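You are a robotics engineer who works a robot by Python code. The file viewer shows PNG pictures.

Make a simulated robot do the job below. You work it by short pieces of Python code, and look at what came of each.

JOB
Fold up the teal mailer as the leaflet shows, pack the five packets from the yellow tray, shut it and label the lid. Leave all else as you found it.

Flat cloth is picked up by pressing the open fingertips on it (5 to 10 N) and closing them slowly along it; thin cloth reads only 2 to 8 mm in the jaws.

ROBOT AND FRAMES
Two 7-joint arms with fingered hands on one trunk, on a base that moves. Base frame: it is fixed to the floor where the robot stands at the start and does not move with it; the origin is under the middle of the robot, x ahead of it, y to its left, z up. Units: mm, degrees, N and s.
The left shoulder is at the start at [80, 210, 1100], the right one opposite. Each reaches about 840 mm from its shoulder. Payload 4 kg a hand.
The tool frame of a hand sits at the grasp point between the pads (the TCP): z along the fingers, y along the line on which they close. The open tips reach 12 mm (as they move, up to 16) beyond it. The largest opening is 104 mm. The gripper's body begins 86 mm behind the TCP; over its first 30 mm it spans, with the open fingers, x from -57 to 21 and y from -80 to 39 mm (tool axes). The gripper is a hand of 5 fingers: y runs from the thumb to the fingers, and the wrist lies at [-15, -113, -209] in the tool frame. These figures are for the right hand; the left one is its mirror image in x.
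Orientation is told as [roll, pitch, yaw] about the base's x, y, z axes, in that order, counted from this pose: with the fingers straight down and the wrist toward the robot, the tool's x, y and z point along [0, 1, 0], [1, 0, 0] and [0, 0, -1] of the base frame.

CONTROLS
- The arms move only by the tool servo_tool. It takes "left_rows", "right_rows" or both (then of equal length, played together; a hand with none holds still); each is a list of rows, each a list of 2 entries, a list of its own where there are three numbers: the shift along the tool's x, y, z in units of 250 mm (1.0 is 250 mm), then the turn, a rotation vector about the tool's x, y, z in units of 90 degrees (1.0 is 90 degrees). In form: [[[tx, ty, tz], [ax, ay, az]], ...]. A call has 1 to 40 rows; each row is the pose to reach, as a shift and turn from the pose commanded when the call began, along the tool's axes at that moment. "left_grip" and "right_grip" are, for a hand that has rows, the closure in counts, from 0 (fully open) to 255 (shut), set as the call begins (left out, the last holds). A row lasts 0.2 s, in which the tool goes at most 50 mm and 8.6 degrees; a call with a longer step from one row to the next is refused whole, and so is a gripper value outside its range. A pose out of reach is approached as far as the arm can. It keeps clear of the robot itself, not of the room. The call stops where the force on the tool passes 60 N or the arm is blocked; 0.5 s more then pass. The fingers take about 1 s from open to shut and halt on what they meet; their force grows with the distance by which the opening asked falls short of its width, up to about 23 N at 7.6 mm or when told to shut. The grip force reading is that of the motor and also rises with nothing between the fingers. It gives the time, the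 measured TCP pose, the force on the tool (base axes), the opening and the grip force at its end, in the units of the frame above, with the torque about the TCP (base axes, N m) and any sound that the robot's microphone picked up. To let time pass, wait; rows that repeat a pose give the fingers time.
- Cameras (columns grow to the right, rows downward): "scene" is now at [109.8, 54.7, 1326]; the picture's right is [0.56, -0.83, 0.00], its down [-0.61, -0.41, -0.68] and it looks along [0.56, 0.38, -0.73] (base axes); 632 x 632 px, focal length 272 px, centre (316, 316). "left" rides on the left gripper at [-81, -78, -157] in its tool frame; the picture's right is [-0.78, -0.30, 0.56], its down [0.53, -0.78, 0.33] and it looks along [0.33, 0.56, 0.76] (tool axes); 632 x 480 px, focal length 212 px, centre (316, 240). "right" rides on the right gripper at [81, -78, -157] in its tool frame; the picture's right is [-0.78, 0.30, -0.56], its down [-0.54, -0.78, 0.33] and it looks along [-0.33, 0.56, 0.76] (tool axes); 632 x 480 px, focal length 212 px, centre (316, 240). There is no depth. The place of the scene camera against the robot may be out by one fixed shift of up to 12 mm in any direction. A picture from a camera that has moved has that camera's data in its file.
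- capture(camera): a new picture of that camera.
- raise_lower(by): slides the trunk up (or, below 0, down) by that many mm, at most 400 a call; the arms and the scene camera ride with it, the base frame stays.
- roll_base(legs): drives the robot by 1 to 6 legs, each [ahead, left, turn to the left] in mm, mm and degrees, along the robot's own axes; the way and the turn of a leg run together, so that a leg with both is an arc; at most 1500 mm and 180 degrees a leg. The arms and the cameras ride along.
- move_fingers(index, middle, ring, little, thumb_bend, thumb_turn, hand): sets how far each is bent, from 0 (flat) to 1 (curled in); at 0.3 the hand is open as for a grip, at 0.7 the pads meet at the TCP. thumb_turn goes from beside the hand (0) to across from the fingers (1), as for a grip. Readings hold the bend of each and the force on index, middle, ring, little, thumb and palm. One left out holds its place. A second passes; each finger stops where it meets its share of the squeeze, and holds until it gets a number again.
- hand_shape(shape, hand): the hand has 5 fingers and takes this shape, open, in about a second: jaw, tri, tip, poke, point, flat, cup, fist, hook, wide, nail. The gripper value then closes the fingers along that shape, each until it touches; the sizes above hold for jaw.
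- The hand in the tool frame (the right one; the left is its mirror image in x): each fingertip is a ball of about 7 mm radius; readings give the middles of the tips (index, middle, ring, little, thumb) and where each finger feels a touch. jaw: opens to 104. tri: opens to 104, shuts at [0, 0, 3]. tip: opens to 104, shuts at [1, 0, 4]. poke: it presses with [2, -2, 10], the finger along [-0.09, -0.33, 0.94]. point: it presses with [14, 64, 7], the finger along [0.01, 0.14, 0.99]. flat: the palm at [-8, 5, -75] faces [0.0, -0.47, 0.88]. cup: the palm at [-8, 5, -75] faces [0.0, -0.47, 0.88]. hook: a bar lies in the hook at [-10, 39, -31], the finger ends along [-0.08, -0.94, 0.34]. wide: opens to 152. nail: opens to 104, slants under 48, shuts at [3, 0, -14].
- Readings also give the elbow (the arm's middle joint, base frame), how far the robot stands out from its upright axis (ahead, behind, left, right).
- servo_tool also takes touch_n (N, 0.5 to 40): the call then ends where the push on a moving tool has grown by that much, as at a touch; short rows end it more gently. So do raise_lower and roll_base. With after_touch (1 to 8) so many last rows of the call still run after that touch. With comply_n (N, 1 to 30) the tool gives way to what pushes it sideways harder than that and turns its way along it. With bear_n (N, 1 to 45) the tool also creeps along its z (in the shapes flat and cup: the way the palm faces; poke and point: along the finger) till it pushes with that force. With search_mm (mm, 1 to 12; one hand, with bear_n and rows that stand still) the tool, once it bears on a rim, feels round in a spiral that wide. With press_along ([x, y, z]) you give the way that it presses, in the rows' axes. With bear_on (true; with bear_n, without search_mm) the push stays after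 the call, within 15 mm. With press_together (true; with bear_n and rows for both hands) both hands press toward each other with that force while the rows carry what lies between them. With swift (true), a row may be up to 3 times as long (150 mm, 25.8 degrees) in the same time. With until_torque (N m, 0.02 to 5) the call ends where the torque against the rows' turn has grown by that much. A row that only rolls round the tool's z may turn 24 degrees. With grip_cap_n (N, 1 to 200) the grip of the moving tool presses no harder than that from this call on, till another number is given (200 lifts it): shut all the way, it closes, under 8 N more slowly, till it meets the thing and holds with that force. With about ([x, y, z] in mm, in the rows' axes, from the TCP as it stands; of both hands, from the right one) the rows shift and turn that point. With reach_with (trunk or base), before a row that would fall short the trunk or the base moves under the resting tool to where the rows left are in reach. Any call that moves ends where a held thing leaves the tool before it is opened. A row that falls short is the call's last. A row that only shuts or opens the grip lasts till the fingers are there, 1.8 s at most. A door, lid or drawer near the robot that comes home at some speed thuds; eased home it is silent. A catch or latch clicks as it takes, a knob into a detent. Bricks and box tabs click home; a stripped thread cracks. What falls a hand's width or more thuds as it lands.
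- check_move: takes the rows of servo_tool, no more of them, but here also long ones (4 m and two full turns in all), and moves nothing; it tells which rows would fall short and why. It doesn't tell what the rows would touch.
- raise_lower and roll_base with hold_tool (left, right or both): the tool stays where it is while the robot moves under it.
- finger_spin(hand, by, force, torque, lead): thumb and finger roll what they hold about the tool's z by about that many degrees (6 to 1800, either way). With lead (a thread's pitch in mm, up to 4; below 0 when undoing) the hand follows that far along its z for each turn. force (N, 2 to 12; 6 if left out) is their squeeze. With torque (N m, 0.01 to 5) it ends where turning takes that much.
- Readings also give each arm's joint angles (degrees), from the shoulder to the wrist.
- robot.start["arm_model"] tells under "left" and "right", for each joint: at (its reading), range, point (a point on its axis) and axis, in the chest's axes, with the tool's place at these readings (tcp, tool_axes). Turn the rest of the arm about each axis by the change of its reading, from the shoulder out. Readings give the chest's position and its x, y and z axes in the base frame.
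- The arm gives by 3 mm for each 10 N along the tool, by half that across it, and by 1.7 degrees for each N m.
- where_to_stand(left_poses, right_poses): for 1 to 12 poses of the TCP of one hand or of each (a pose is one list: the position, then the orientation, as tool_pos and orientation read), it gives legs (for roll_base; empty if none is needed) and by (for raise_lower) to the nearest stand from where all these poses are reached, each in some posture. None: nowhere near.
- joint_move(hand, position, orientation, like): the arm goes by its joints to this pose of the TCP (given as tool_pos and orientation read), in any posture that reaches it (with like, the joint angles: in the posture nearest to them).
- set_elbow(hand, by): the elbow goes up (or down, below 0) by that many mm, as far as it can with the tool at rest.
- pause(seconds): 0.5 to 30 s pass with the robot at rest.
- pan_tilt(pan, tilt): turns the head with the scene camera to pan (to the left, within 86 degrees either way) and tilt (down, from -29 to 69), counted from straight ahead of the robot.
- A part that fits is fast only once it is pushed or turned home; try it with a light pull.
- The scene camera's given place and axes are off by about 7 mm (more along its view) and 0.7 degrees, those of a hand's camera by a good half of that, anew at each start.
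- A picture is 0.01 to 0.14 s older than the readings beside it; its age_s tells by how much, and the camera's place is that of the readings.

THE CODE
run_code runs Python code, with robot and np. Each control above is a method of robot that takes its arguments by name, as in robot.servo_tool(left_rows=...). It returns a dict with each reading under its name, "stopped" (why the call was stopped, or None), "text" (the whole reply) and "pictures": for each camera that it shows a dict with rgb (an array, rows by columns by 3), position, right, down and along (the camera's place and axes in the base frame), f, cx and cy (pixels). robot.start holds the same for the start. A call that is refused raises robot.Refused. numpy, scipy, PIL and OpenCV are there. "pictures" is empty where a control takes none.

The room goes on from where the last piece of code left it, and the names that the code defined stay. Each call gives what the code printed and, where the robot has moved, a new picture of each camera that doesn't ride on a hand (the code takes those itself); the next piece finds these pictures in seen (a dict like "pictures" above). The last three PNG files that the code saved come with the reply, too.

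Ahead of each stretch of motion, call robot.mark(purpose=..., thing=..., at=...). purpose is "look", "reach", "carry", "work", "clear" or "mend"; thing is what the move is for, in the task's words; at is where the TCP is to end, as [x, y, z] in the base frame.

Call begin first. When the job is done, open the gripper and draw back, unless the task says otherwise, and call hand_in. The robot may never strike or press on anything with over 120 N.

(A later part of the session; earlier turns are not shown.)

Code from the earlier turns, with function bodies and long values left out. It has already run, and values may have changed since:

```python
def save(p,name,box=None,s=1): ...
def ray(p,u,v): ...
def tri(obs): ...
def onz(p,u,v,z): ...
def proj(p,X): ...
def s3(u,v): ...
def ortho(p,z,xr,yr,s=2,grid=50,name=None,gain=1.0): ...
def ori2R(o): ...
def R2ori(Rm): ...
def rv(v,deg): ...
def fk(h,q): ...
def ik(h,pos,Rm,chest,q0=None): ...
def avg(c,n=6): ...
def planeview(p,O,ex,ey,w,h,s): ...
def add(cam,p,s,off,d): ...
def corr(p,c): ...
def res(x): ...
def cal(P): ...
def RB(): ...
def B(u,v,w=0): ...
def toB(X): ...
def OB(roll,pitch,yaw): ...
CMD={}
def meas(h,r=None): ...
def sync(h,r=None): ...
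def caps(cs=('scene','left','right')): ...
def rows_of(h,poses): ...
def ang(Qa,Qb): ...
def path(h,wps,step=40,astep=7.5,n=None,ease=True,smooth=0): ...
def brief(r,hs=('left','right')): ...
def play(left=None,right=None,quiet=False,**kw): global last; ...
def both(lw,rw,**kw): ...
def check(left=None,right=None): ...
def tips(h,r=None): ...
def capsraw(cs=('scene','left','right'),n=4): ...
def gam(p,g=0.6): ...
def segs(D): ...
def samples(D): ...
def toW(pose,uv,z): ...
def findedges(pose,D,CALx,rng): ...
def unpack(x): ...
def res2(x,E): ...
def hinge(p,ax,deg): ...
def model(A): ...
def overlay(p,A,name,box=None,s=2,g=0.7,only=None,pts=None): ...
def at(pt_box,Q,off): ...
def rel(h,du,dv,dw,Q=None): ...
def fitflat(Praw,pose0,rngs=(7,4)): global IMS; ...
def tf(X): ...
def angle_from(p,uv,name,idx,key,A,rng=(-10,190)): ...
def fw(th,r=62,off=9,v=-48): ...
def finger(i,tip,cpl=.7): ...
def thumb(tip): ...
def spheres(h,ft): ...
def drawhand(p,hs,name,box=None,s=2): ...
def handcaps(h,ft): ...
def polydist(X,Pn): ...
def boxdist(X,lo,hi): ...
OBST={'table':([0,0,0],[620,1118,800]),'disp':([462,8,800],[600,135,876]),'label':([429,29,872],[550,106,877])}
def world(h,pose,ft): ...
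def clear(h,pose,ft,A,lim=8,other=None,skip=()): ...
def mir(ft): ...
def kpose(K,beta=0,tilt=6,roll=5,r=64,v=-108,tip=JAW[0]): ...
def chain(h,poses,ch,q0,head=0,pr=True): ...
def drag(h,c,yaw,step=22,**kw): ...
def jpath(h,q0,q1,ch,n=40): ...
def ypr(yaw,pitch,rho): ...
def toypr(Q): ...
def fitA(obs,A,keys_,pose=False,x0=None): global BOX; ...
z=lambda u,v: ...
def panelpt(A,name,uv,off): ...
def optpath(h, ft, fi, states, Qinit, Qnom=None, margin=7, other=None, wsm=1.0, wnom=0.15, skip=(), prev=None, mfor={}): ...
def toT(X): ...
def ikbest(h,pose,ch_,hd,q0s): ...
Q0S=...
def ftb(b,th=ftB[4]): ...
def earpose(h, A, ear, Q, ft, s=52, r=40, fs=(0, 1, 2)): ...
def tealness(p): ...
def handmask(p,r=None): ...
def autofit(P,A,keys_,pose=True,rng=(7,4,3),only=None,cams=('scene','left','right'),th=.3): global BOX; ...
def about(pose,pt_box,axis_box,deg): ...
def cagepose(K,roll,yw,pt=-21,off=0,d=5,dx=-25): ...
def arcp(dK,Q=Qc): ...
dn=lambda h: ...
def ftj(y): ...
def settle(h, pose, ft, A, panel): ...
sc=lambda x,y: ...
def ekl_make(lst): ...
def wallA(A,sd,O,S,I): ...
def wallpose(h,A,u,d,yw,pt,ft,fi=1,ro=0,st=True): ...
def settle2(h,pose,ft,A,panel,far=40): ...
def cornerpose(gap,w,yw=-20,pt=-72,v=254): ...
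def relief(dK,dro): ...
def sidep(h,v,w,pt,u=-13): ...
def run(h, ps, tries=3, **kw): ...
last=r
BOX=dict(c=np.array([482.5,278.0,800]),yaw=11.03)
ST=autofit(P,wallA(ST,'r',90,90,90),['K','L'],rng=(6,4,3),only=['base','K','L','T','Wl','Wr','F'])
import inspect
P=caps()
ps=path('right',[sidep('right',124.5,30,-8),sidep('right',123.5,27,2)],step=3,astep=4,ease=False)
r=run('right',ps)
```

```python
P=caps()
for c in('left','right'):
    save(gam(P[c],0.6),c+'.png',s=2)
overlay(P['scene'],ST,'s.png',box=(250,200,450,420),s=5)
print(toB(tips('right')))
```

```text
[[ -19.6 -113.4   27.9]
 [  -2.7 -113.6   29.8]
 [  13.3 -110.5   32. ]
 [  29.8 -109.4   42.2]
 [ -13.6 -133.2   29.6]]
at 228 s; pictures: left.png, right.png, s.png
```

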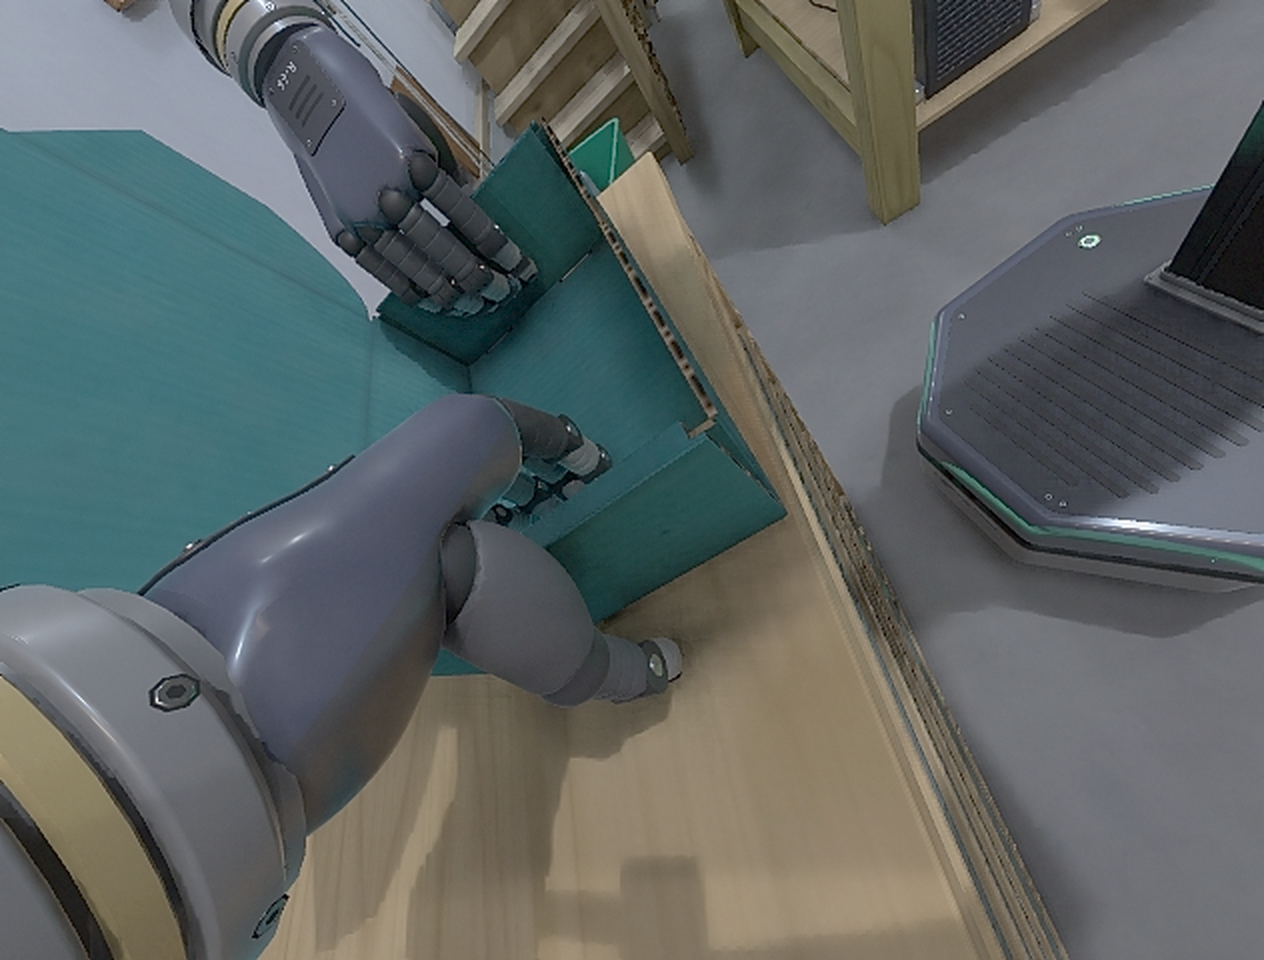

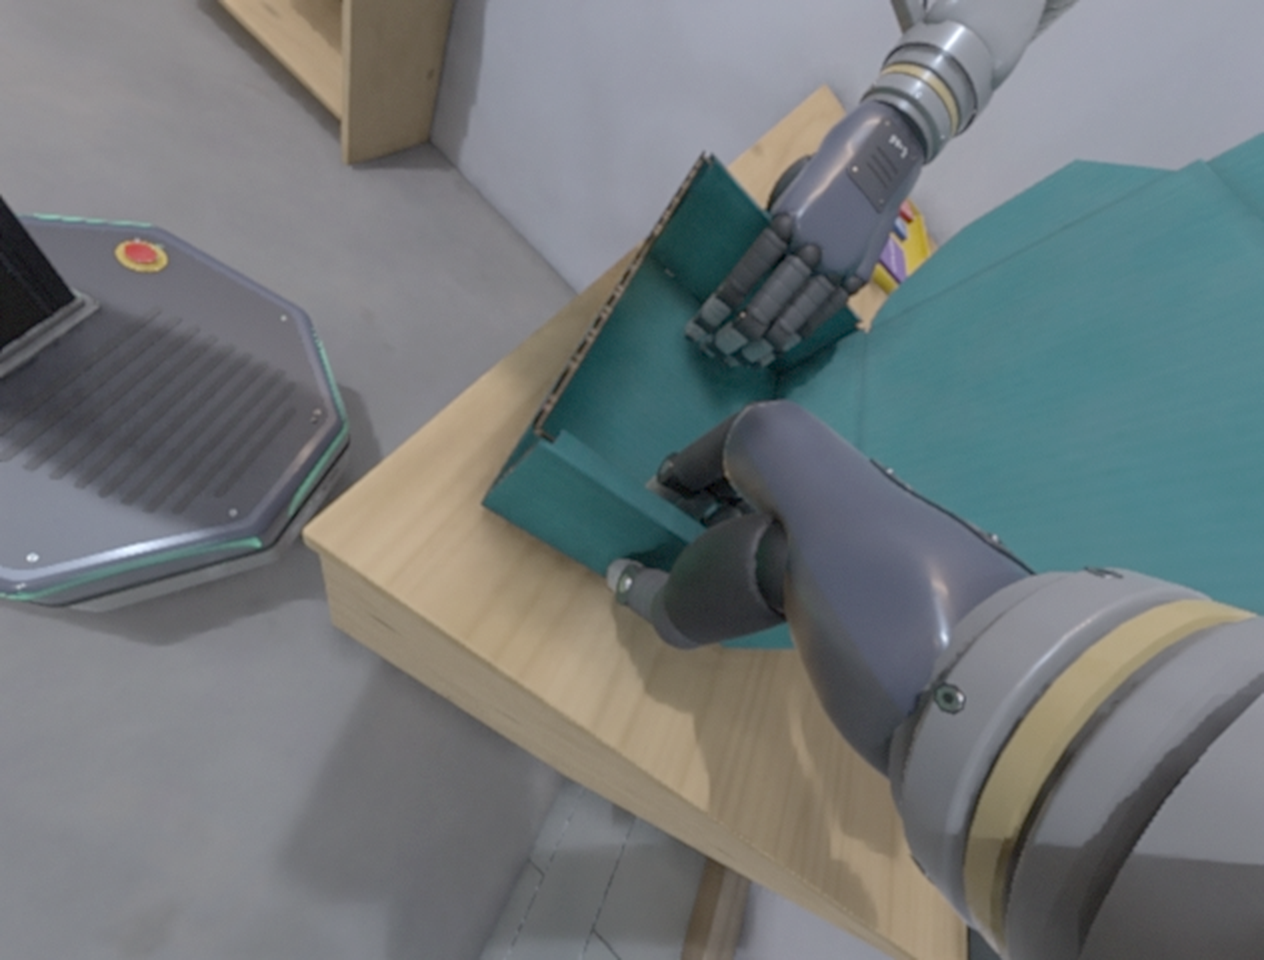

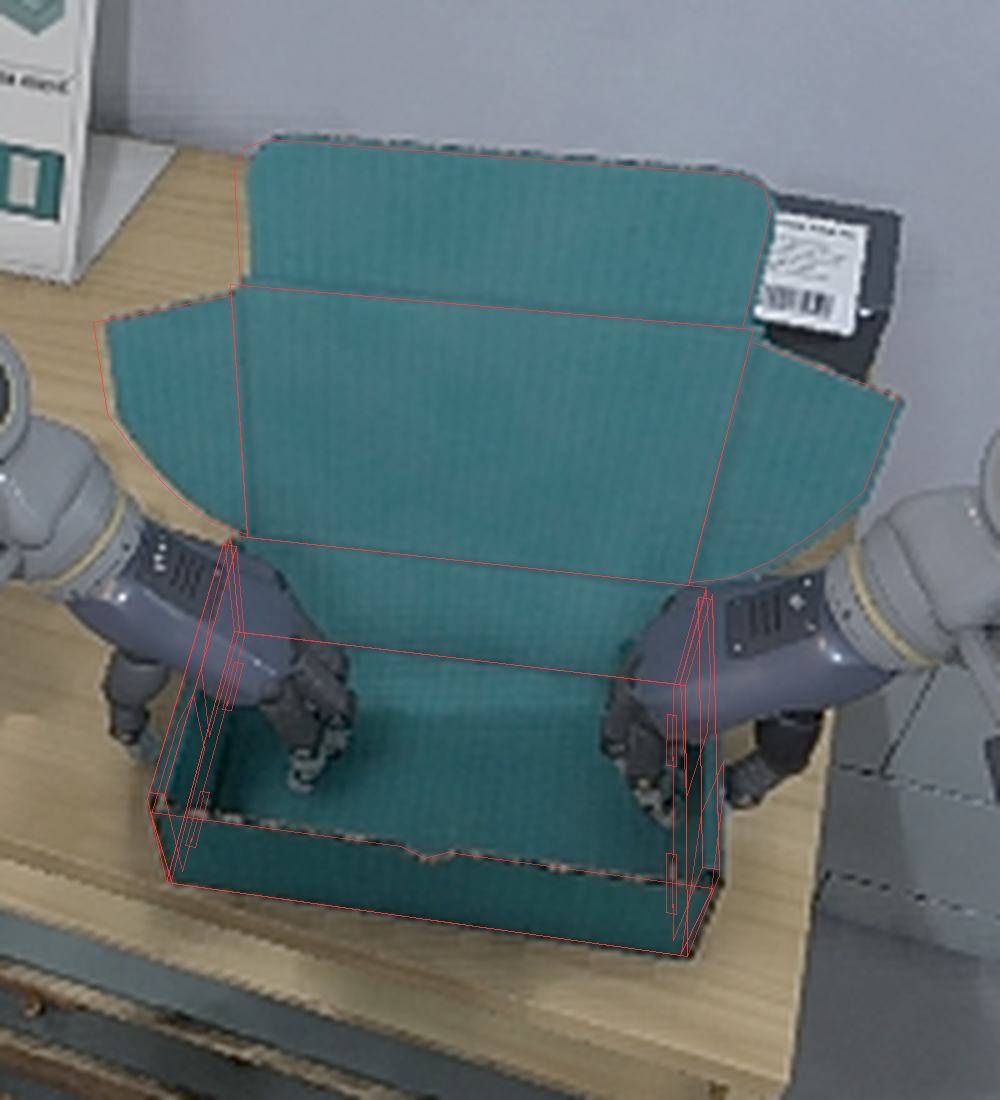

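```python
save(gam(P['left'],0.55),'a.png',box=(215,90,335,210),s=9)
overlay(P['left'],ST,'b.png',box=(215,90,335,210),s=9,g=0.55,only=['base','Ir','slotr1','slotr-1'])
save(gam(P['right'],0.55),'c.png',box=(300,100,420,220),s=9)
print(r['text'])
```

```text
time_s: 227.7
left_tool_pos: [449.8, 382.4, 815.5]
left_orientation: [0.7, 0.2, -78.7]
left_force: [2.7, -2.0, 17.9]
left_still pressing with: 18
left_torque: [-0.73, -0.3, 0.03]
left_finger_gap: 69.1
left_grasp_force: 0.1
left_shape: wide
left_bend: [0.44, 0.43, 0.44, 0.44, 0.44, 0.99]
left_finger forces: [4.6, 13.5, 0.1, 0.1, 0.0, 0.1]
left_fingertips: [[-5.0, 40.8, 4.1], [11.7, 41.9, 4.3], [27.3, 41.0, -0.1], [42.1, 43.0, -12.9], [0.7, -41.8, 3.6]]
left_touch: [[-8.8, 44.5, 12.5], [12.5, 42.0, 11.9], -, -, -]
left_joint angles: [15.6, 41.2, -27.3, 69.5, 55.3, -98.6, -75.1]
left_elbow: [158.6, 479.9, 921.2]
right_tool_pos: [492.3, 155.0, 831.3]
right_orientation: [-0.3, 1.7, 101.2]
right_force: [-2.4, 1.4, 7.6]
right_torque: [0.1, 0.04, -0.01]
right_finger_gap: 8.9
right_grasp_force: 22.9
right_shape: jaw
right_bend: [0.7, 0.7, 0.68, 0.68, 0.66, 1.0]
right_finger forces: [13.8, 6.6, 0.0, 0.1, 18.4, 0.1]
right_fingertips: [[5.7, 9.3, 3.1], [-11.2, 9.0, 1.3], [-27.3, 12.0, -0.9], [-43.8, 12.7, -11.1], [-0.3, -10.5, 2.0]]
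right_touch: [[5.8, 4.7, 3.0], [-10.8, 4.8, 2.9], -, -, [0.6, -5.2, 0.4]]
right_joint angles: [36.7, 45.4, -53.3, 80.1, 68.7, -91.2, -61.2]
right_elbow: [303.8, -118.5, 939.5]
right joints allow a turn about the tool's z of: [140.0, -130.0]
trunk travel left (down, up): [-534.0, 306.0]
robot x, y, heading: [-16.8, 156.0, 15.2]
stands out: [577.0, 270.0, 329.0, 417.0]
chest position: [-16.4, 154.6, 1159.0]
chest axes: [[0.9638, 0.2666, -0.0002], [-0.2666, 0.9638, 0.0001], [0.0002, 0.0, 1.0]]
head pan, tilt: [4.9, 48.0]
at 228 s; pictures: a.png, b.png, c.png
```

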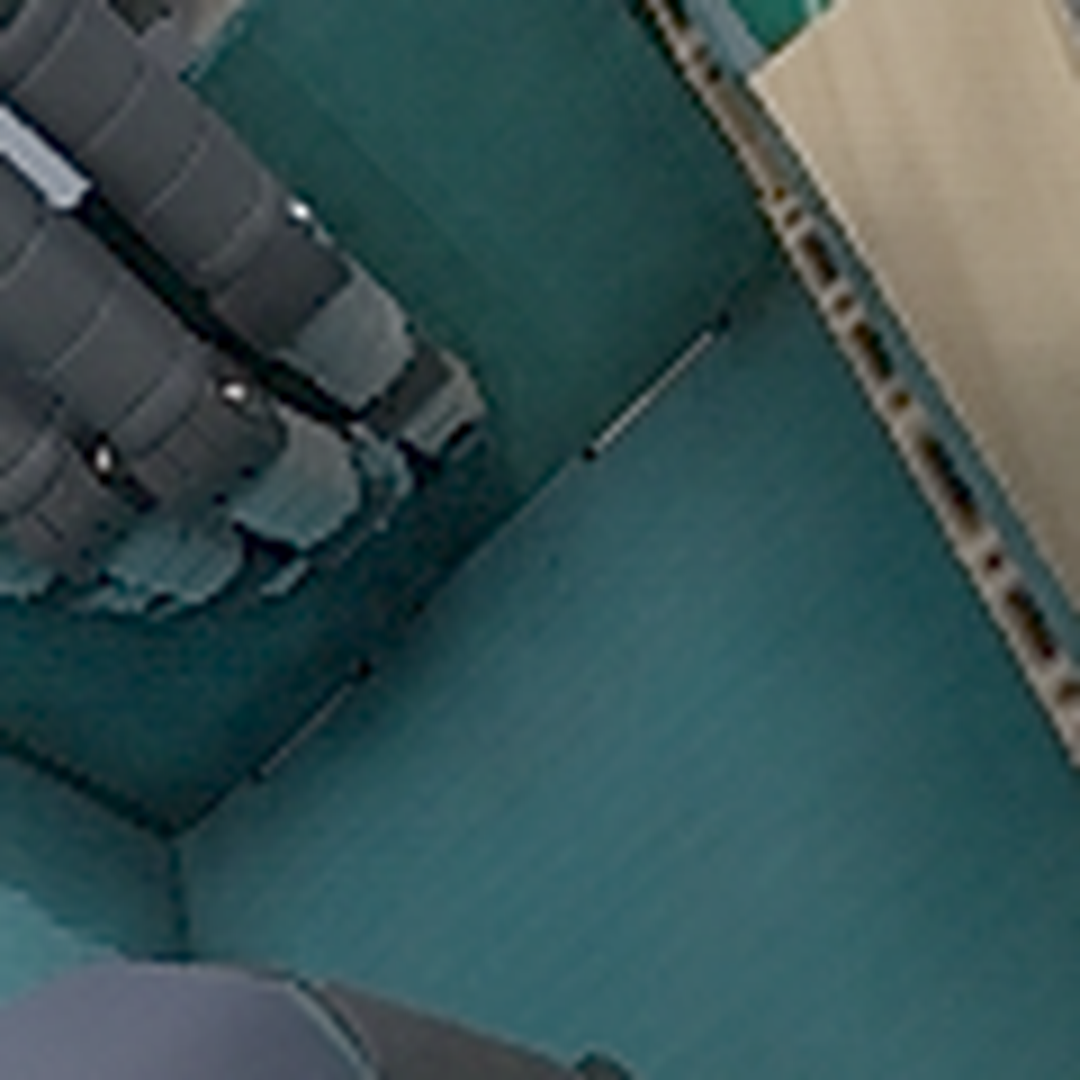

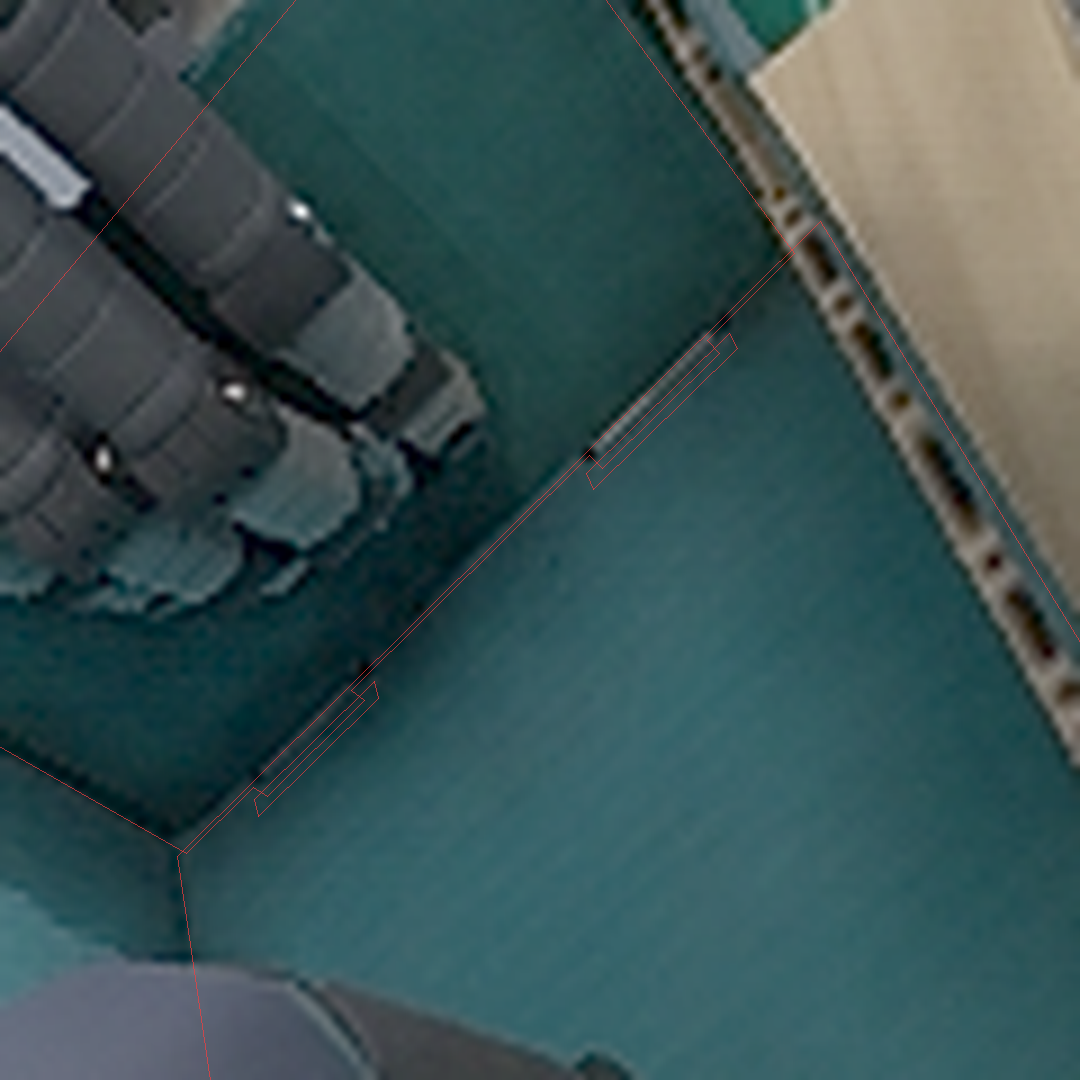

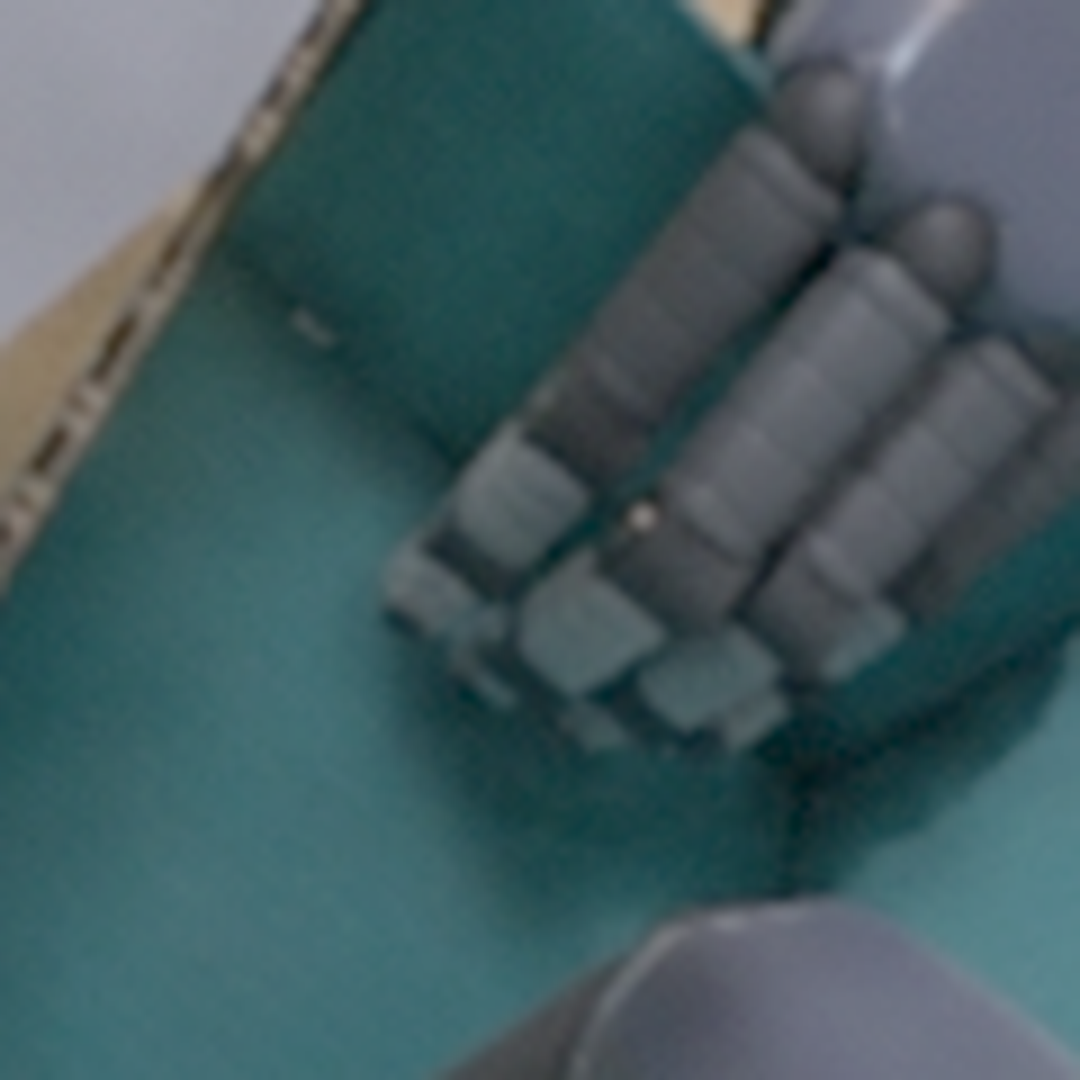

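```python
robot.mark(purpose='work',thing='right inner wall of the teal mailer',at=[float(x) for x in sidep('right',123,24,5)[0]])
ps=path('right',[sidep('right',123,23.5,5,u=-13.5)],step=1.5,astep=3,ease=False)
print(len(ps))
r=run('right',ps)
```

```text
3
t 228.8 stopped: None
  left pos [449.0, 381.9, 813.9] box [-13.  108.4  13.9] ori [0.6, 0.3, -78.7] F [2.4, -1.8, 15.3] gap 67.4 ff [1.2, 14.6, 0.0, 0.0, 0.0, 0.0]
  right pos [492.8, 156.3, 831.3] box [ -13.2 -121.4   31.3] ori [-0.5, 4.8, 101.2] F [-4.6, -1.5, 14.1] gap 8.3 ff [14.8, 5.5, 0.0, 0.1, 20.8, 0.0]
   left_still pressing with 18
   left_touch [[-10.3, 44.2, 11.1], [12.6, 40.8, 10.5], None, None, None]
   right_touch [[4.3, 4.5, 2.6], [-10.8, 4.1, 3.2], None, None, [0.1, -3.9, 1.4]]
   right joints allow a turn about the tool's z of [140.0, -130.0]
   heard click, click
at 229 s; pictures: scene
```

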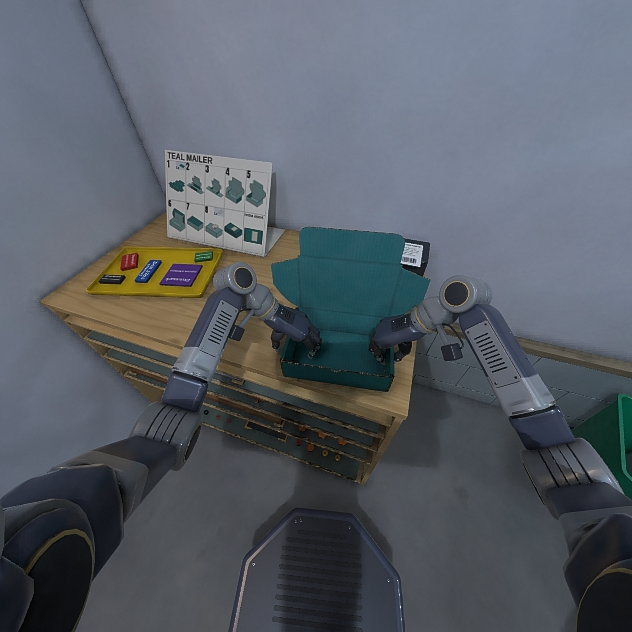

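```python
Ps=[caps(('scene',))['scene'] for _ in range(6)]
p=dict(Ps[0]);p['rgb']=np.mean([q['rgb'] for q in Ps],0)
PS1=p
ortho(p,815,(350,900),(600,1250),s=1.7,name='a.png',gain=1.2)
save(p,'b.png',box=(70,225,240,315),s=7)
print(p['position'])
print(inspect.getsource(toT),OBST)
```

```text
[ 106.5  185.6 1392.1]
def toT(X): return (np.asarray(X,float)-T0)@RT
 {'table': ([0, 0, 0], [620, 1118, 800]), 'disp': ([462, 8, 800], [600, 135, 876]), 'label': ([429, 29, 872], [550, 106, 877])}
at 229 s; pictures: a.png, b.png
```

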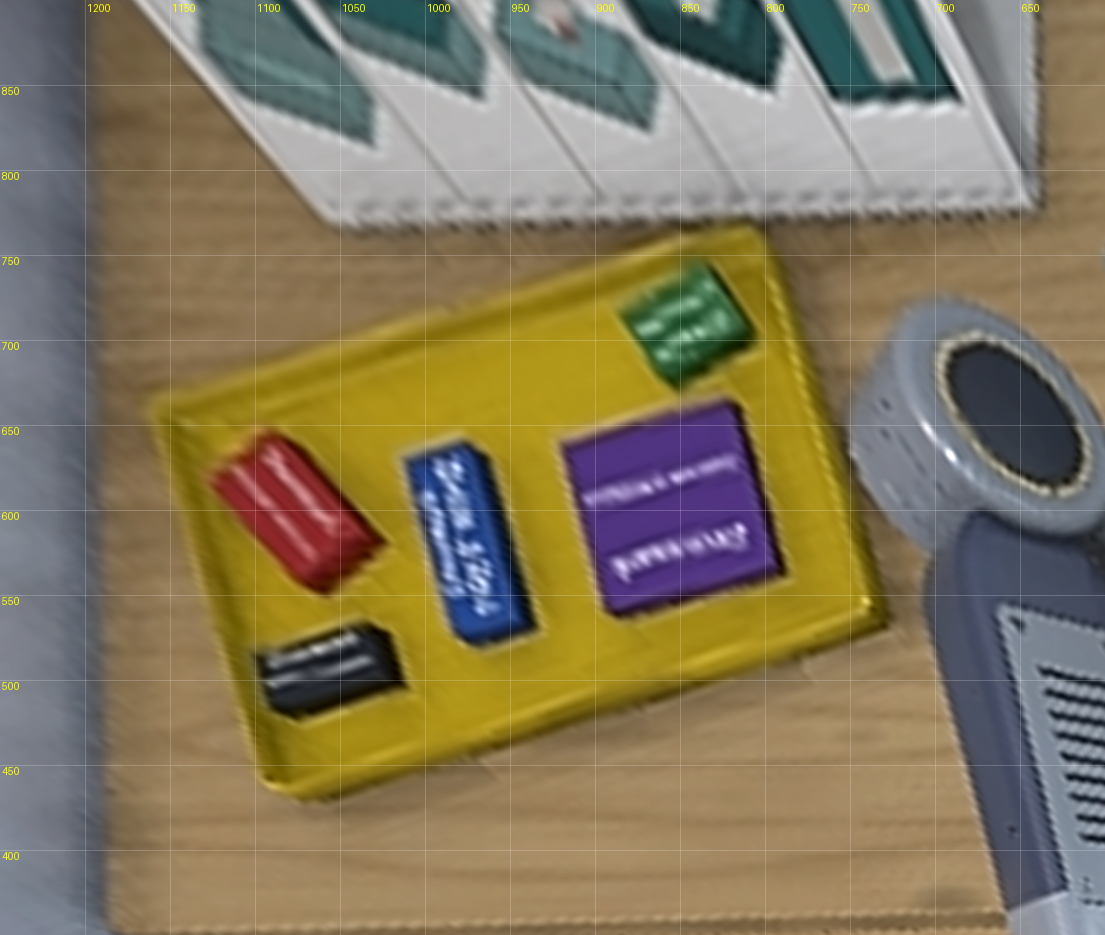

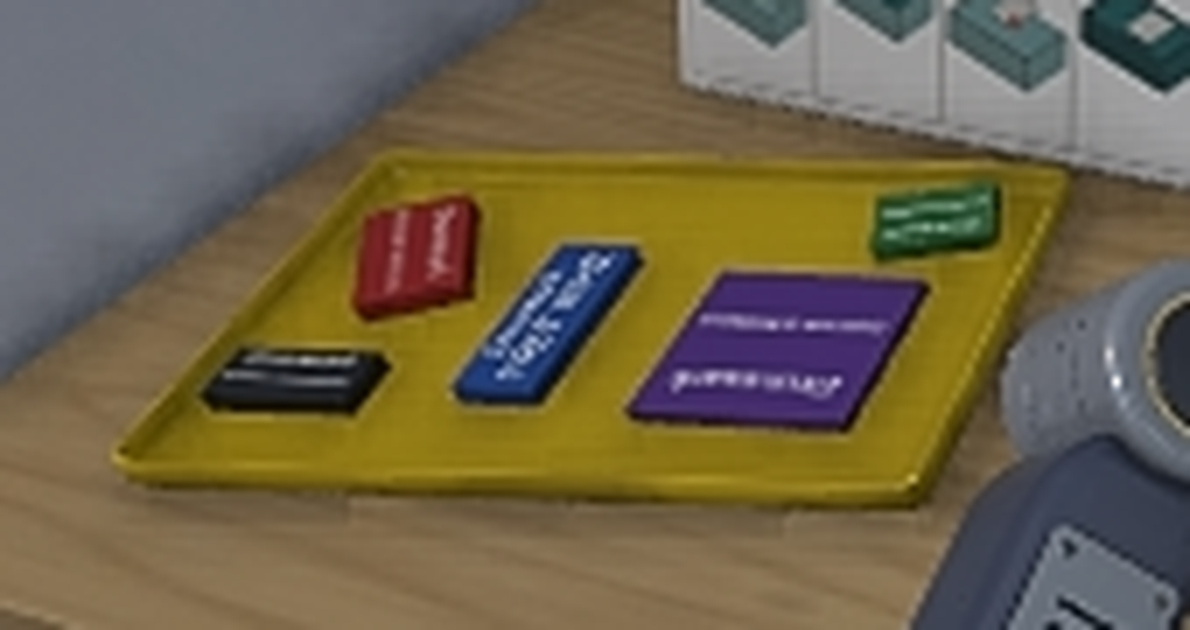

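```python
PK={'purple':(601,853,15),'blue':(583,975,16),'red':(600,1076,40),'black':(507,1056,106),'green':(708,846,120)}
def Pz(x,y,z,yaw,pitch=0,rho=0): return (np.array([x,y,z],float),ypr(yaw,pitch,rho))
for (bx,by,hd,cz) in [(-15,600,1.5,1159),(-15,650,1.5,1159),(-15,600,15,1159),(-15,650,1.5,1230)]:
    ch=np.array([bx,by,cz]);print('stand',bx,by,hd,cz)
    for n,yaws in [('purple',(15,-75)),('blue',(16,-74)),('red',(40,-50)),('black',(16,)),('green',(30,-60))]:
        for yw in yaws:
            m,q,el=ikbest('left',Pz(PK[n][0],PK[n][1],815,yw),ch,hd,Q0S['left']);print('  ',n,yw,round(m),q.round(0),el.round(0))
    for yw in(0,-45,-90):
        for v in(-50,50):
            m,q,el=ikbest('left',Pz(525,530+v,815,yw),ch,hd,Q0S['left']);print('   box',v,yw,round(m),q.round(0),el.round(0))
p=PS1
for z in (100,150,200,250): print(z,[ (rv([0,0,1],-15.2)@(onz(p,u,v,z)-[-16.8,156,0])).round(0) for u,v in((297,509),(356,516),(248,552),(400,577))])
```

```text
stand -15 600 1.5 1159
   purple 15 46 [ 39.  53. -68.  75.  24. -69.  43.] [225. 976. 973.]
   purple -75 29 [ 28.  67. -58.  31.  89. -80. -84.] [ 286.  961. 1036.]
   blue 16 48 [ 49.  47. -56.  73.  26. -67.  20.] [180. 986. 949.]
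   blue -74 7 [  30.   74.  -43.    9.   78.  -88. -104.] [ 292.  971. 1061.]
   red 40 55 [ -2.  57.  59.  57. -42. -57.  -6.] [304. 792. 989.]
   red -50 -12 [ 34.  77.  69.   2. -31. -76. -96.] [ 304.  966. 1084.]
   black 16 40 [ 49.  33. -25.  81.  19. -75.  -8.] [144. 930. 898.]
   green 30 32 [-15.  63.  45.  34. -53. -55.  25.] [ 309.  737. 1012.]
   green -60 -25 [ 10.  77.  77.   2. -38. -65. -86.] [ 346.  851. 1087.]
   box -50 0 43 [-57.  45.  26.  62. -38. -72.  33.] [164. 640. 935.]
   box 50 0 41 [-55.  36.  35.  79. -32. -74.  17.] [145. 671. 908.]
   box -50 -45 56 [ -3.  55. -63.  65.  40. -59.  12.] [299. 824. 981.]
   box 50 -45 54 [ 17.  52. -69.  77.  46. -61.   4.] [272. 903. 970.]
   box -50 -90 40 [ -8.  63. -56.  42.  78. -67. -56.] [ 319.  798. 1013.]
   box 50 -90 45 [ 11.  61. -66.  55.  84. -70. -59.] [ 307.  883. 1008.]
stand -15 650 1.5 1159
   purple 15 53 [-40.  52.  66.  75. -40. -62. -11.] [225. 702. 967.]
   purple -75 35 [ 26.  66. -60.  37.  88. -77. -77.] [ 287. 1002. 1027.]
   blue 16 47 [ 47.  49. -63.  77.  25. -68.  31.] [ 188. 1038.  955.]
   blue -74 25 [ 35.  69. -59.  27.  91. -84. -91.] [ 270. 1037. 1042.]
   red 40 57 [-11.  56.  62.  63. -45. -58.  -3.] [294. 803. 983.]
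   red -50 13 [ 37.  71. -41.  15.  76. -77. -85.] [ 268. 1042. 1047.]
   black 16 39 [ 47.  29. -29.  88.  16. -76.  -1.] [136. 965. 889.]
   green 30 31 [-19.  64.  44.  33. -57. -56.  31.] [ 304.  767. 1015.]
   green -60 -19 [  6.  77.  74.   2. -36. -63. -82.] [ 348.  878. 1086.]
   box -50 0 45 [-57.  51.  22.  50. -40. -70.  41.] [179. 673. 958.]
   box 50 0 42 [-56.  40.  30.  72. -35. -73.  25.] [153. 707. 919.]
   box -50 -45 54 [-13.  57. -58.  56.  38. -58.  14.] [303. 828. 989.]
   box 50 -45 55 [  7.  53. -67.  72.  43. -60.   9.] [288. 916. 975.]
   box -50 -90 29 [-19.  65. -47.  31.  72. -66. -58.] [ 316.  794. 1022.]
   box 50 -90 47 [  2.  62. -62.  49.  81. -68. -57.] [ 316.  893. 1009.]
stand -15 600 15 1159
   purple 15 56 [-39.  55.  58.  60. -39. -59. -10.] [220. 708. 981.]
   purple -75 -9 [ -2.  77.  67.   2. -28. -78. -98.] [ 293.  869. 1083.]
   blue 16 55 [ 28.  56. -60.  59.  32. -60.  25.] [ 175. 1000.  986.]
   blue -74 -23 [   9.   77.   75.    2.  -38.  -81. -106.] [ 280.  924. 1088.]
   red 40 38 [ -9.  62.  48.  40. -45. -54.   7.] [ 264.  834. 1005.]
   red -50 -34 [ 17.  77.  79.   2. -40. -69. -94.] [ 264.  960. 1090.]
   black 16 52 [ 46.  51. -61.  71.  36. -63.  13.] [ 100. 1029.  963.]
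   green 30 -9 [-17.  76.  46.   2. -71. -46.  43.] [ 293.  795. 1074.]
   green -60 -57 [ -6.  77.  83.   2. -44. -57. -85.] [ 297.  849. 1090.]
   box -50 0 44 [-34.  61. -56.  46.  15. -71.  61.] [ 256.  751. 1007.]
   box 50 0 42 [-13.  58. -69.  65.  21. -73.  59.] [256. 850. 994.]
   box -50 -45 46 [-24.  60. -54.  48.  43. -55.   2.] [258. 797. 998.]
   box 50 -45 57 [ -5.  56. -62.  62.  50. -58.  -4.] [244. 881. 985.]
   box -50 -90 6 [-37.  73. -23.   8.  58. -68. -76.] [ 271.  725. 1056.]
   box 50 -90 30 [-15.  66. -53.  32.  82. -72. -71.] [ 275.  836. 1026.]
stand -15 650 1.5 1230
   purple 15 59 [-34.  39.  53.  67. -30. -56.  -0.] [202. 751. 991.]
   purple -75 23 [ 20.  60. -49.  25.  80. -73. -87.] [ 289.  967. 1072.]
   blue 16 54 [ 33.  33. -35.  69.   9. -61.  16.] [174. 956. 970.]
   blue -74 8 [  26.   66.  -38.   10.   74.  -80. -104.] [ 289.  994. 1094.]
   red 40 52 [ -5.  47.  51.  54. -38. -52.   6.] [ 266.  831. 1016.]
   red -50 -7 [ 30.  69.  65.   2. -24. -69. -98.] [ 303.  992. 1118.]
   black 16 50 [ 35.  22. -11.  80.  10. -65. -10.] [130. 918. 945.]
   green 30 17 [-12.  61.  25.  19. -48. -48.  44.] [ 305.  807. 1069.]
   green -60 -33 [  5.  70.  80.   2. -39. -55. -87.] [ 339.  875. 1126.]
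   box -50 0 38 [-48.  48.   2.  40. -30. -63.  53.] [ 200.  709. 1014.]
   box 50 0 49 [-46.  34.  14.  64. -28. -66.  36.] [161. 752. 970.]
   box -50 -45 45 [-19.  49. -47.  47.  30. -50.   6.] [ 271.  808. 1025.]
   box 50 -45 61 [  2.  42. -55.  64.  34. -54.  -1.] [ 249.  888. 1001.]
   box -50 -90 14 [-27.  62. -28.  16.  61. -60. -71.] [ 295.  760. 1076.]
   box 50 -90 38 [ -4.  55. -53.  40.  75. -65. -67.] [ 296.  868. 1049.]
100 [array([254., 106., 100.]), array([ 253., -122.,  100.]), array([113., 264., 100.]), array([  97., -271.,  100.])]
150 [array([250., 102., 150.]), array([ 248., -118.,  150.]), array([113., 254., 150.]), array([  98., -261.,  150.])]
200 [array([245.,  97., 200.]), array([ 243., -113.,  200.]), array([114., 243., 200.]), array([  99., -250.,  200.])]
250 [array([240.,  93., 250.]), array([ 238., -109.,  250.]), array([114., 233., 250.]), array([ 101., -240.,  250.])]
at 229 s; pictures: none, as the robot has not moved
```

```python
A=autofit(caps(),ST,['K'],pose=True,rng=(5,3))
ST['K']=A['K']
ch=np.array([30,545,1159.]);hd=1.5
for n,yaws in [('purple',(15,)),('blue',(16,-74)),('red',(40,)),('black',(16,)),('green',(30,-60))]:
    for yw in yaws:
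        m,q,el=ikbest('left',Pz(PK[n][0],PK[n][1],815,yw),ch,hd,Q0S['left']);print('  ',n,yw,round(m),q.round(0),el.round(0))
for yw in(0,-45,-90):
    for v in(-50,50):
        m,q,el=ikbest('left',Pz(535,545+v,815,yw),ch,hd,Q0S['left']);print('   box',v,yw,round(m),q.round(0),el.round(0))
def xfer(pose,frm,to):
    Rm=rv([0,0,1],to[2]-frm[2]);return (np.array([to[0],to[1],0])+Rm@(pose[0]-np.array([frm[0],frm[1],0])),Rm@pose[1])
NOW=last['robot x, y, heading'];GO=(30,545,1.5)
pre=xfer(Pz(570,850,960,15),GO,NOW);print(pre[0],toB(pre[0]))
sync('left')
wl=[rel('left',0,0,60),(B(-16,125,115),RB()@ypr(-85,0,0)),(B(-15,230,150),RB()@ypr(-40,0,0)),pre]
pl=path('left',wl,smooth=2)
for q in pl: print(toB(q[0]),toypr(RB().T@q[1]),clear('left',q,mir(ftj(42)),ST,lim=15)[:4])
check(left=pl)
```

```text
{'K': 89.4} [482.7 276.3 800. ] 11.61 n {'scene': 68, 'left': 65, 'right': 32} {'base': 20, 'F': 44, 'T': 17, 'EFl': 10, 'Wl': 7, 'Ol': 7, 'EFr': 17, 'Wr': 24, 'Or': 13, 'Sr': 3, 'EKr': 1, 'Sl': 2} med err 0.89
   purple 15 43 [ 50.  44. -63.  85.  21. -72.  30.] [213. 924. 936.]
   blue 16 43 [ 50.  37. -35.  78.  21. -72.   1.] [199. 894. 911.]
   blue -74 16 [  42.   72.  -58.   18.   90.  -91. -105.] [ 296.  961. 1056.]
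   red 40 56 [  4.  56.  61.  61. -36. -59. -18.] [347. 761. 985.]
   black 16 37 [ 51.  31. -12.  81.  21. -78. -22.] [183. 869. 893.]
   green 30 51 [-19.  58.  57.  53. -49. -56.   7.] [336. 665. 993.]
   green -60 -7 [ 17.  76.  65.   2. -26. -73. -90.] [ 383.  829. 1082.]
   box -50 0 37 [-56.  32.  25.  83. -31. -78.  26.] [179. 632. 896.]
   box 50 0 36 [-52.  24.  33.  95. -22. -79.  12.] [164. 666. 879.]
   box -50 -45 52 [ 15.  50. -72.  83.  40. -63.  13.] [314. 839. 963.]
   box 50 -45 51 [ 35.  48. -76.  91.  48. -64.  -0.] [268. 902. 956.]
   box -50 -90 48 [ 11.  59. -69.  63.  81. -67. -51.] [346. 828. 999.]
   box 50 -90 44 [ 28.  59. -75.  70.  88. -71. -59.] [ 317.  897. 1003.]
[436.3 579.4 960. ] [ 15.6 306.3 160. ]
[-11.9 111.   40. ] [-89.5   0.3   1. ] []
[-12.8 114.9  69.9] [-89.5   0.3   1. ] []
[-14.3 124.4  97.6] [-85.9   0.1   0.2] []
[-15.4 138.5 115.3] [-79.5  -0.   -0. ] []
[-15.7 154.6 124.4] [-72.3   0.    0. ] []
[-15.6 171.2 130.4] [-65.2  -0.    0. ] []
[-15.4 187.9 136. ] [-58.   0.  -0.] []
[-15.1 204.4 141.4] [-50.9  -0.   -0. ] []
[-14.3 219.8 146.2] [-43.7   0.   -0. ] []
[-12.3 232.9 149.6] [-36.6  -0.   -0. ] []
[ -9.2 243.9 151.7] [-29.5  -0.    0. ] []
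[ -5.5 253.7 153.1] [-22.3   0.   -0. ] []
[ -1.6 263.2 154.4] [-15.2  -0.    0. ] []
[  2.2 272.8 155.6] [-8. -0. -0.] []
[  6.  282.4 156.9] [-0.9 -0.   0. ] []
[  9.8 291.6 158.1] [ 6.3  0.  -0. ] []
[ 13.  299.7 159.1] [13.4 -0.  -0. ] []
[ 15.6 306.3 160. ] [17. -0.  0.] []
every row is in reach
left fingertips at the last pose, as now bent (base frame): [[478.0, 593.0, 953.0], [470.0, 608.0, 954.0], [461.0, 622.0, 957.0], [456.0, 635.0, 971.0], [401.0, 558.0, 954.0]]
at 229 s; pictures: scene
```

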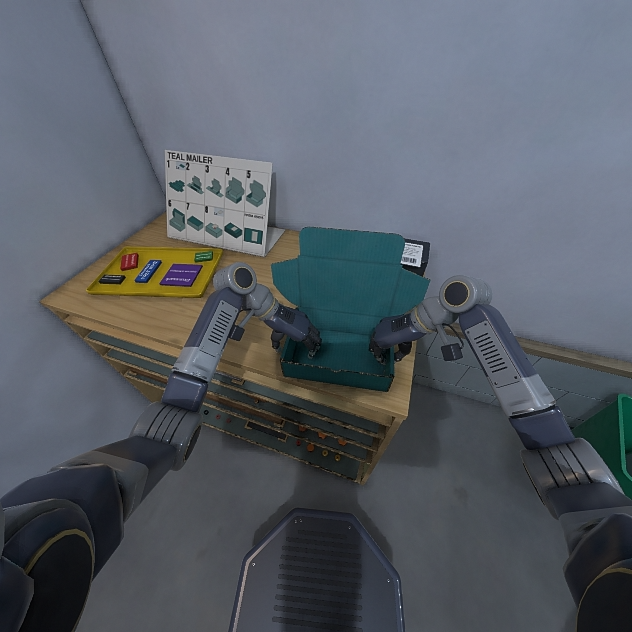

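```python
GO=(30,530,3.0)
pre=xfer(Pz(570,850,960,15),GO,NOW)
sync('left')
wl=[rel('left',0,0,60),(B(-16,125,115),RB()@ypr(-85,0,0)),(B(-15,230,150),RB()@ypr(-40,0,0)),pre]
pl=path('left',wl,smooth=2)
pm,Qm=meas('right')
pr=path('right',[(pm+[0,0,-1],Qm)],n=2,ease=False)+[(pm+[0,0,2],Qm),(pm+[0,0,4],Qm)]
robot.mark(purpose='reach',thing='packets in the yellow tray',at=[570,850,960])
r=play(left=pl,right=pr)
```

```text
t 233.4 stopped: None
  left pos [445.4, 581.6, 957.7] box [ 25.  306.6 157.7] ori [2.0, 0.0, 26.8] F [0.0, 0.3, 0.6] gap 69.0 ff [0.1, 0.1, 0.1, 0.0, 0.1, 0.1]
  right pos [493.4, 156.6, 835.3] box [ -13.6 -119.4   35.3] ori [-0.6, 4.8, 101.1] F [-0.3, 0.0, -0.7] gap 7.1 ff [12.7, 3.7, 1.8, 0.1, 18.4, 0.0]
   right_touch [[3.8, 4.9, 4.5], [-11.0, 4.2, 2.6], [-27.5, 4.2, 0.5], None, [-0.7, -4.7, 0.7]]
   left joints allow a turn about the tool's z of [130.0, -130.0]
   right joints allow a turn about the tool's z of [140.0, -130.0]
at 233 s; pictures: scene
```

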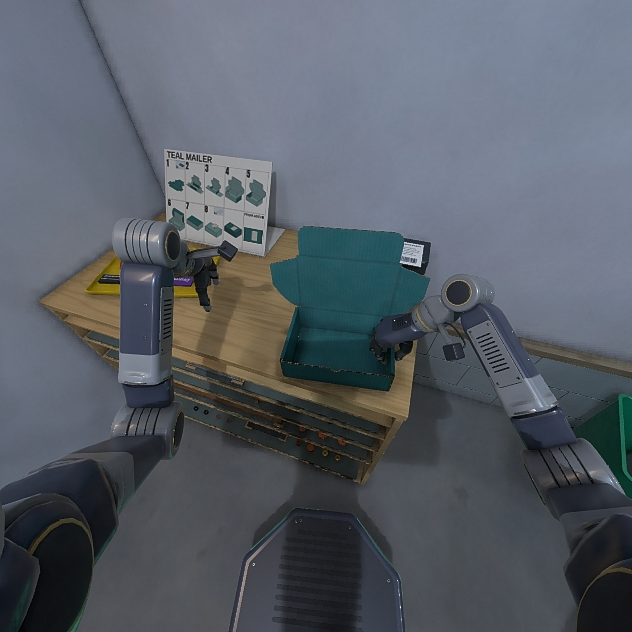

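```python
PA=caps()
def leg(to):
    x,y,hd=last['robot x, y, heading'];th=to[2]-hd
    d=rv([0,0,1],-hd-th/2)@np.array([to[0]-x,to[1]-y,0]);t=np.radians(th)/2
    k=t/np.sin(t) if abs(t)>1e-6 else 1
    return [float(d[0]*k),float(d[1]*k),float(th)]
def drive(to,**kw):
    global last
    frm=last['robot x, y, heading'];L=leg(to);print('leg',L)
    r=robot.roll_base(legs=[L],**kw);last=r;brief(r);print(r['robot x, y, heading'],r['chest position'])
    for h in CMD: sync(h)
    return frm,r['robot x, y, heading']
robot.mark(purpose='carry',thing='teal mailer, to beside the yellow tray',at=[float(x) for x in xfer(meas('right'),last['robot x, y, heading'],GO)[0]])
frm,to=drive(GO)
bp=xfer((BOX['c'],RB()),frm,to);BOX.update(c=bp[0],yaw=BOX['yaw']+to[2]-frm[2]);print(BOX)
P=caps()
A=autofit(P,ST,['K'],pose=True,rng=(7,4,3))
overlay(P['scene'],ST,'s.png',box=(60,100,480,440),s=2.8)
save(gam(P['left'],.8),'l.png',s=2)
```

```text
leg [105.46246194721947, 362.59137819678625, -12.2]
t 236.2 stopped: None
  left pos [578.6, 841.0, 956.4] box [207.6 533.8 156.4] ori [1.8, 0.0, 14.3] F [-0.4, 0.5, -0.7] gap 69.0 ff [0.0, 0.0, 0.0, 0.0, 0.0, 0.0]
  right pos [530.9, 416.3, 835.8] box [ 75.4 127.4  35.8] ori [-0.5, 4.8, 88.7] F [-0.4, -0.6, 0.3] gap 6.9 ff [12.9, 3.5, 1.5, 0.0, 18.0, 0.1]
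   right_touch [[3.4, 5.8, 3.5], [-11.3, 4.3, 3.5], [-27.0, 4.4, -0.4], None, [-0.6, -4.7, 1.0]]
[35.5, 524.7, 2.8] [37.0, 525.7, 1158.9]
{'c': array([549. , 534.9, 800. ]), 'yaw': np.float64(-0.7864247512557974)}
{'K': 87.8} [552.9 536.3 800. ] -2.5 n {'scene': 103, 'left': 66, 'right': 28} {'base': 23, 'F': 21, 'T': 18, 'EFl': 5, 'EKl': 10, 'Wl': 40, 'Ol': 35, 'Sl': 15, 'EFr': 12, 'Wr': 6, 'Or': 4, 'Sr': 1, 'K': 7} med err 0.74
at 236 s; pictures: scene, s.png, l.png
```

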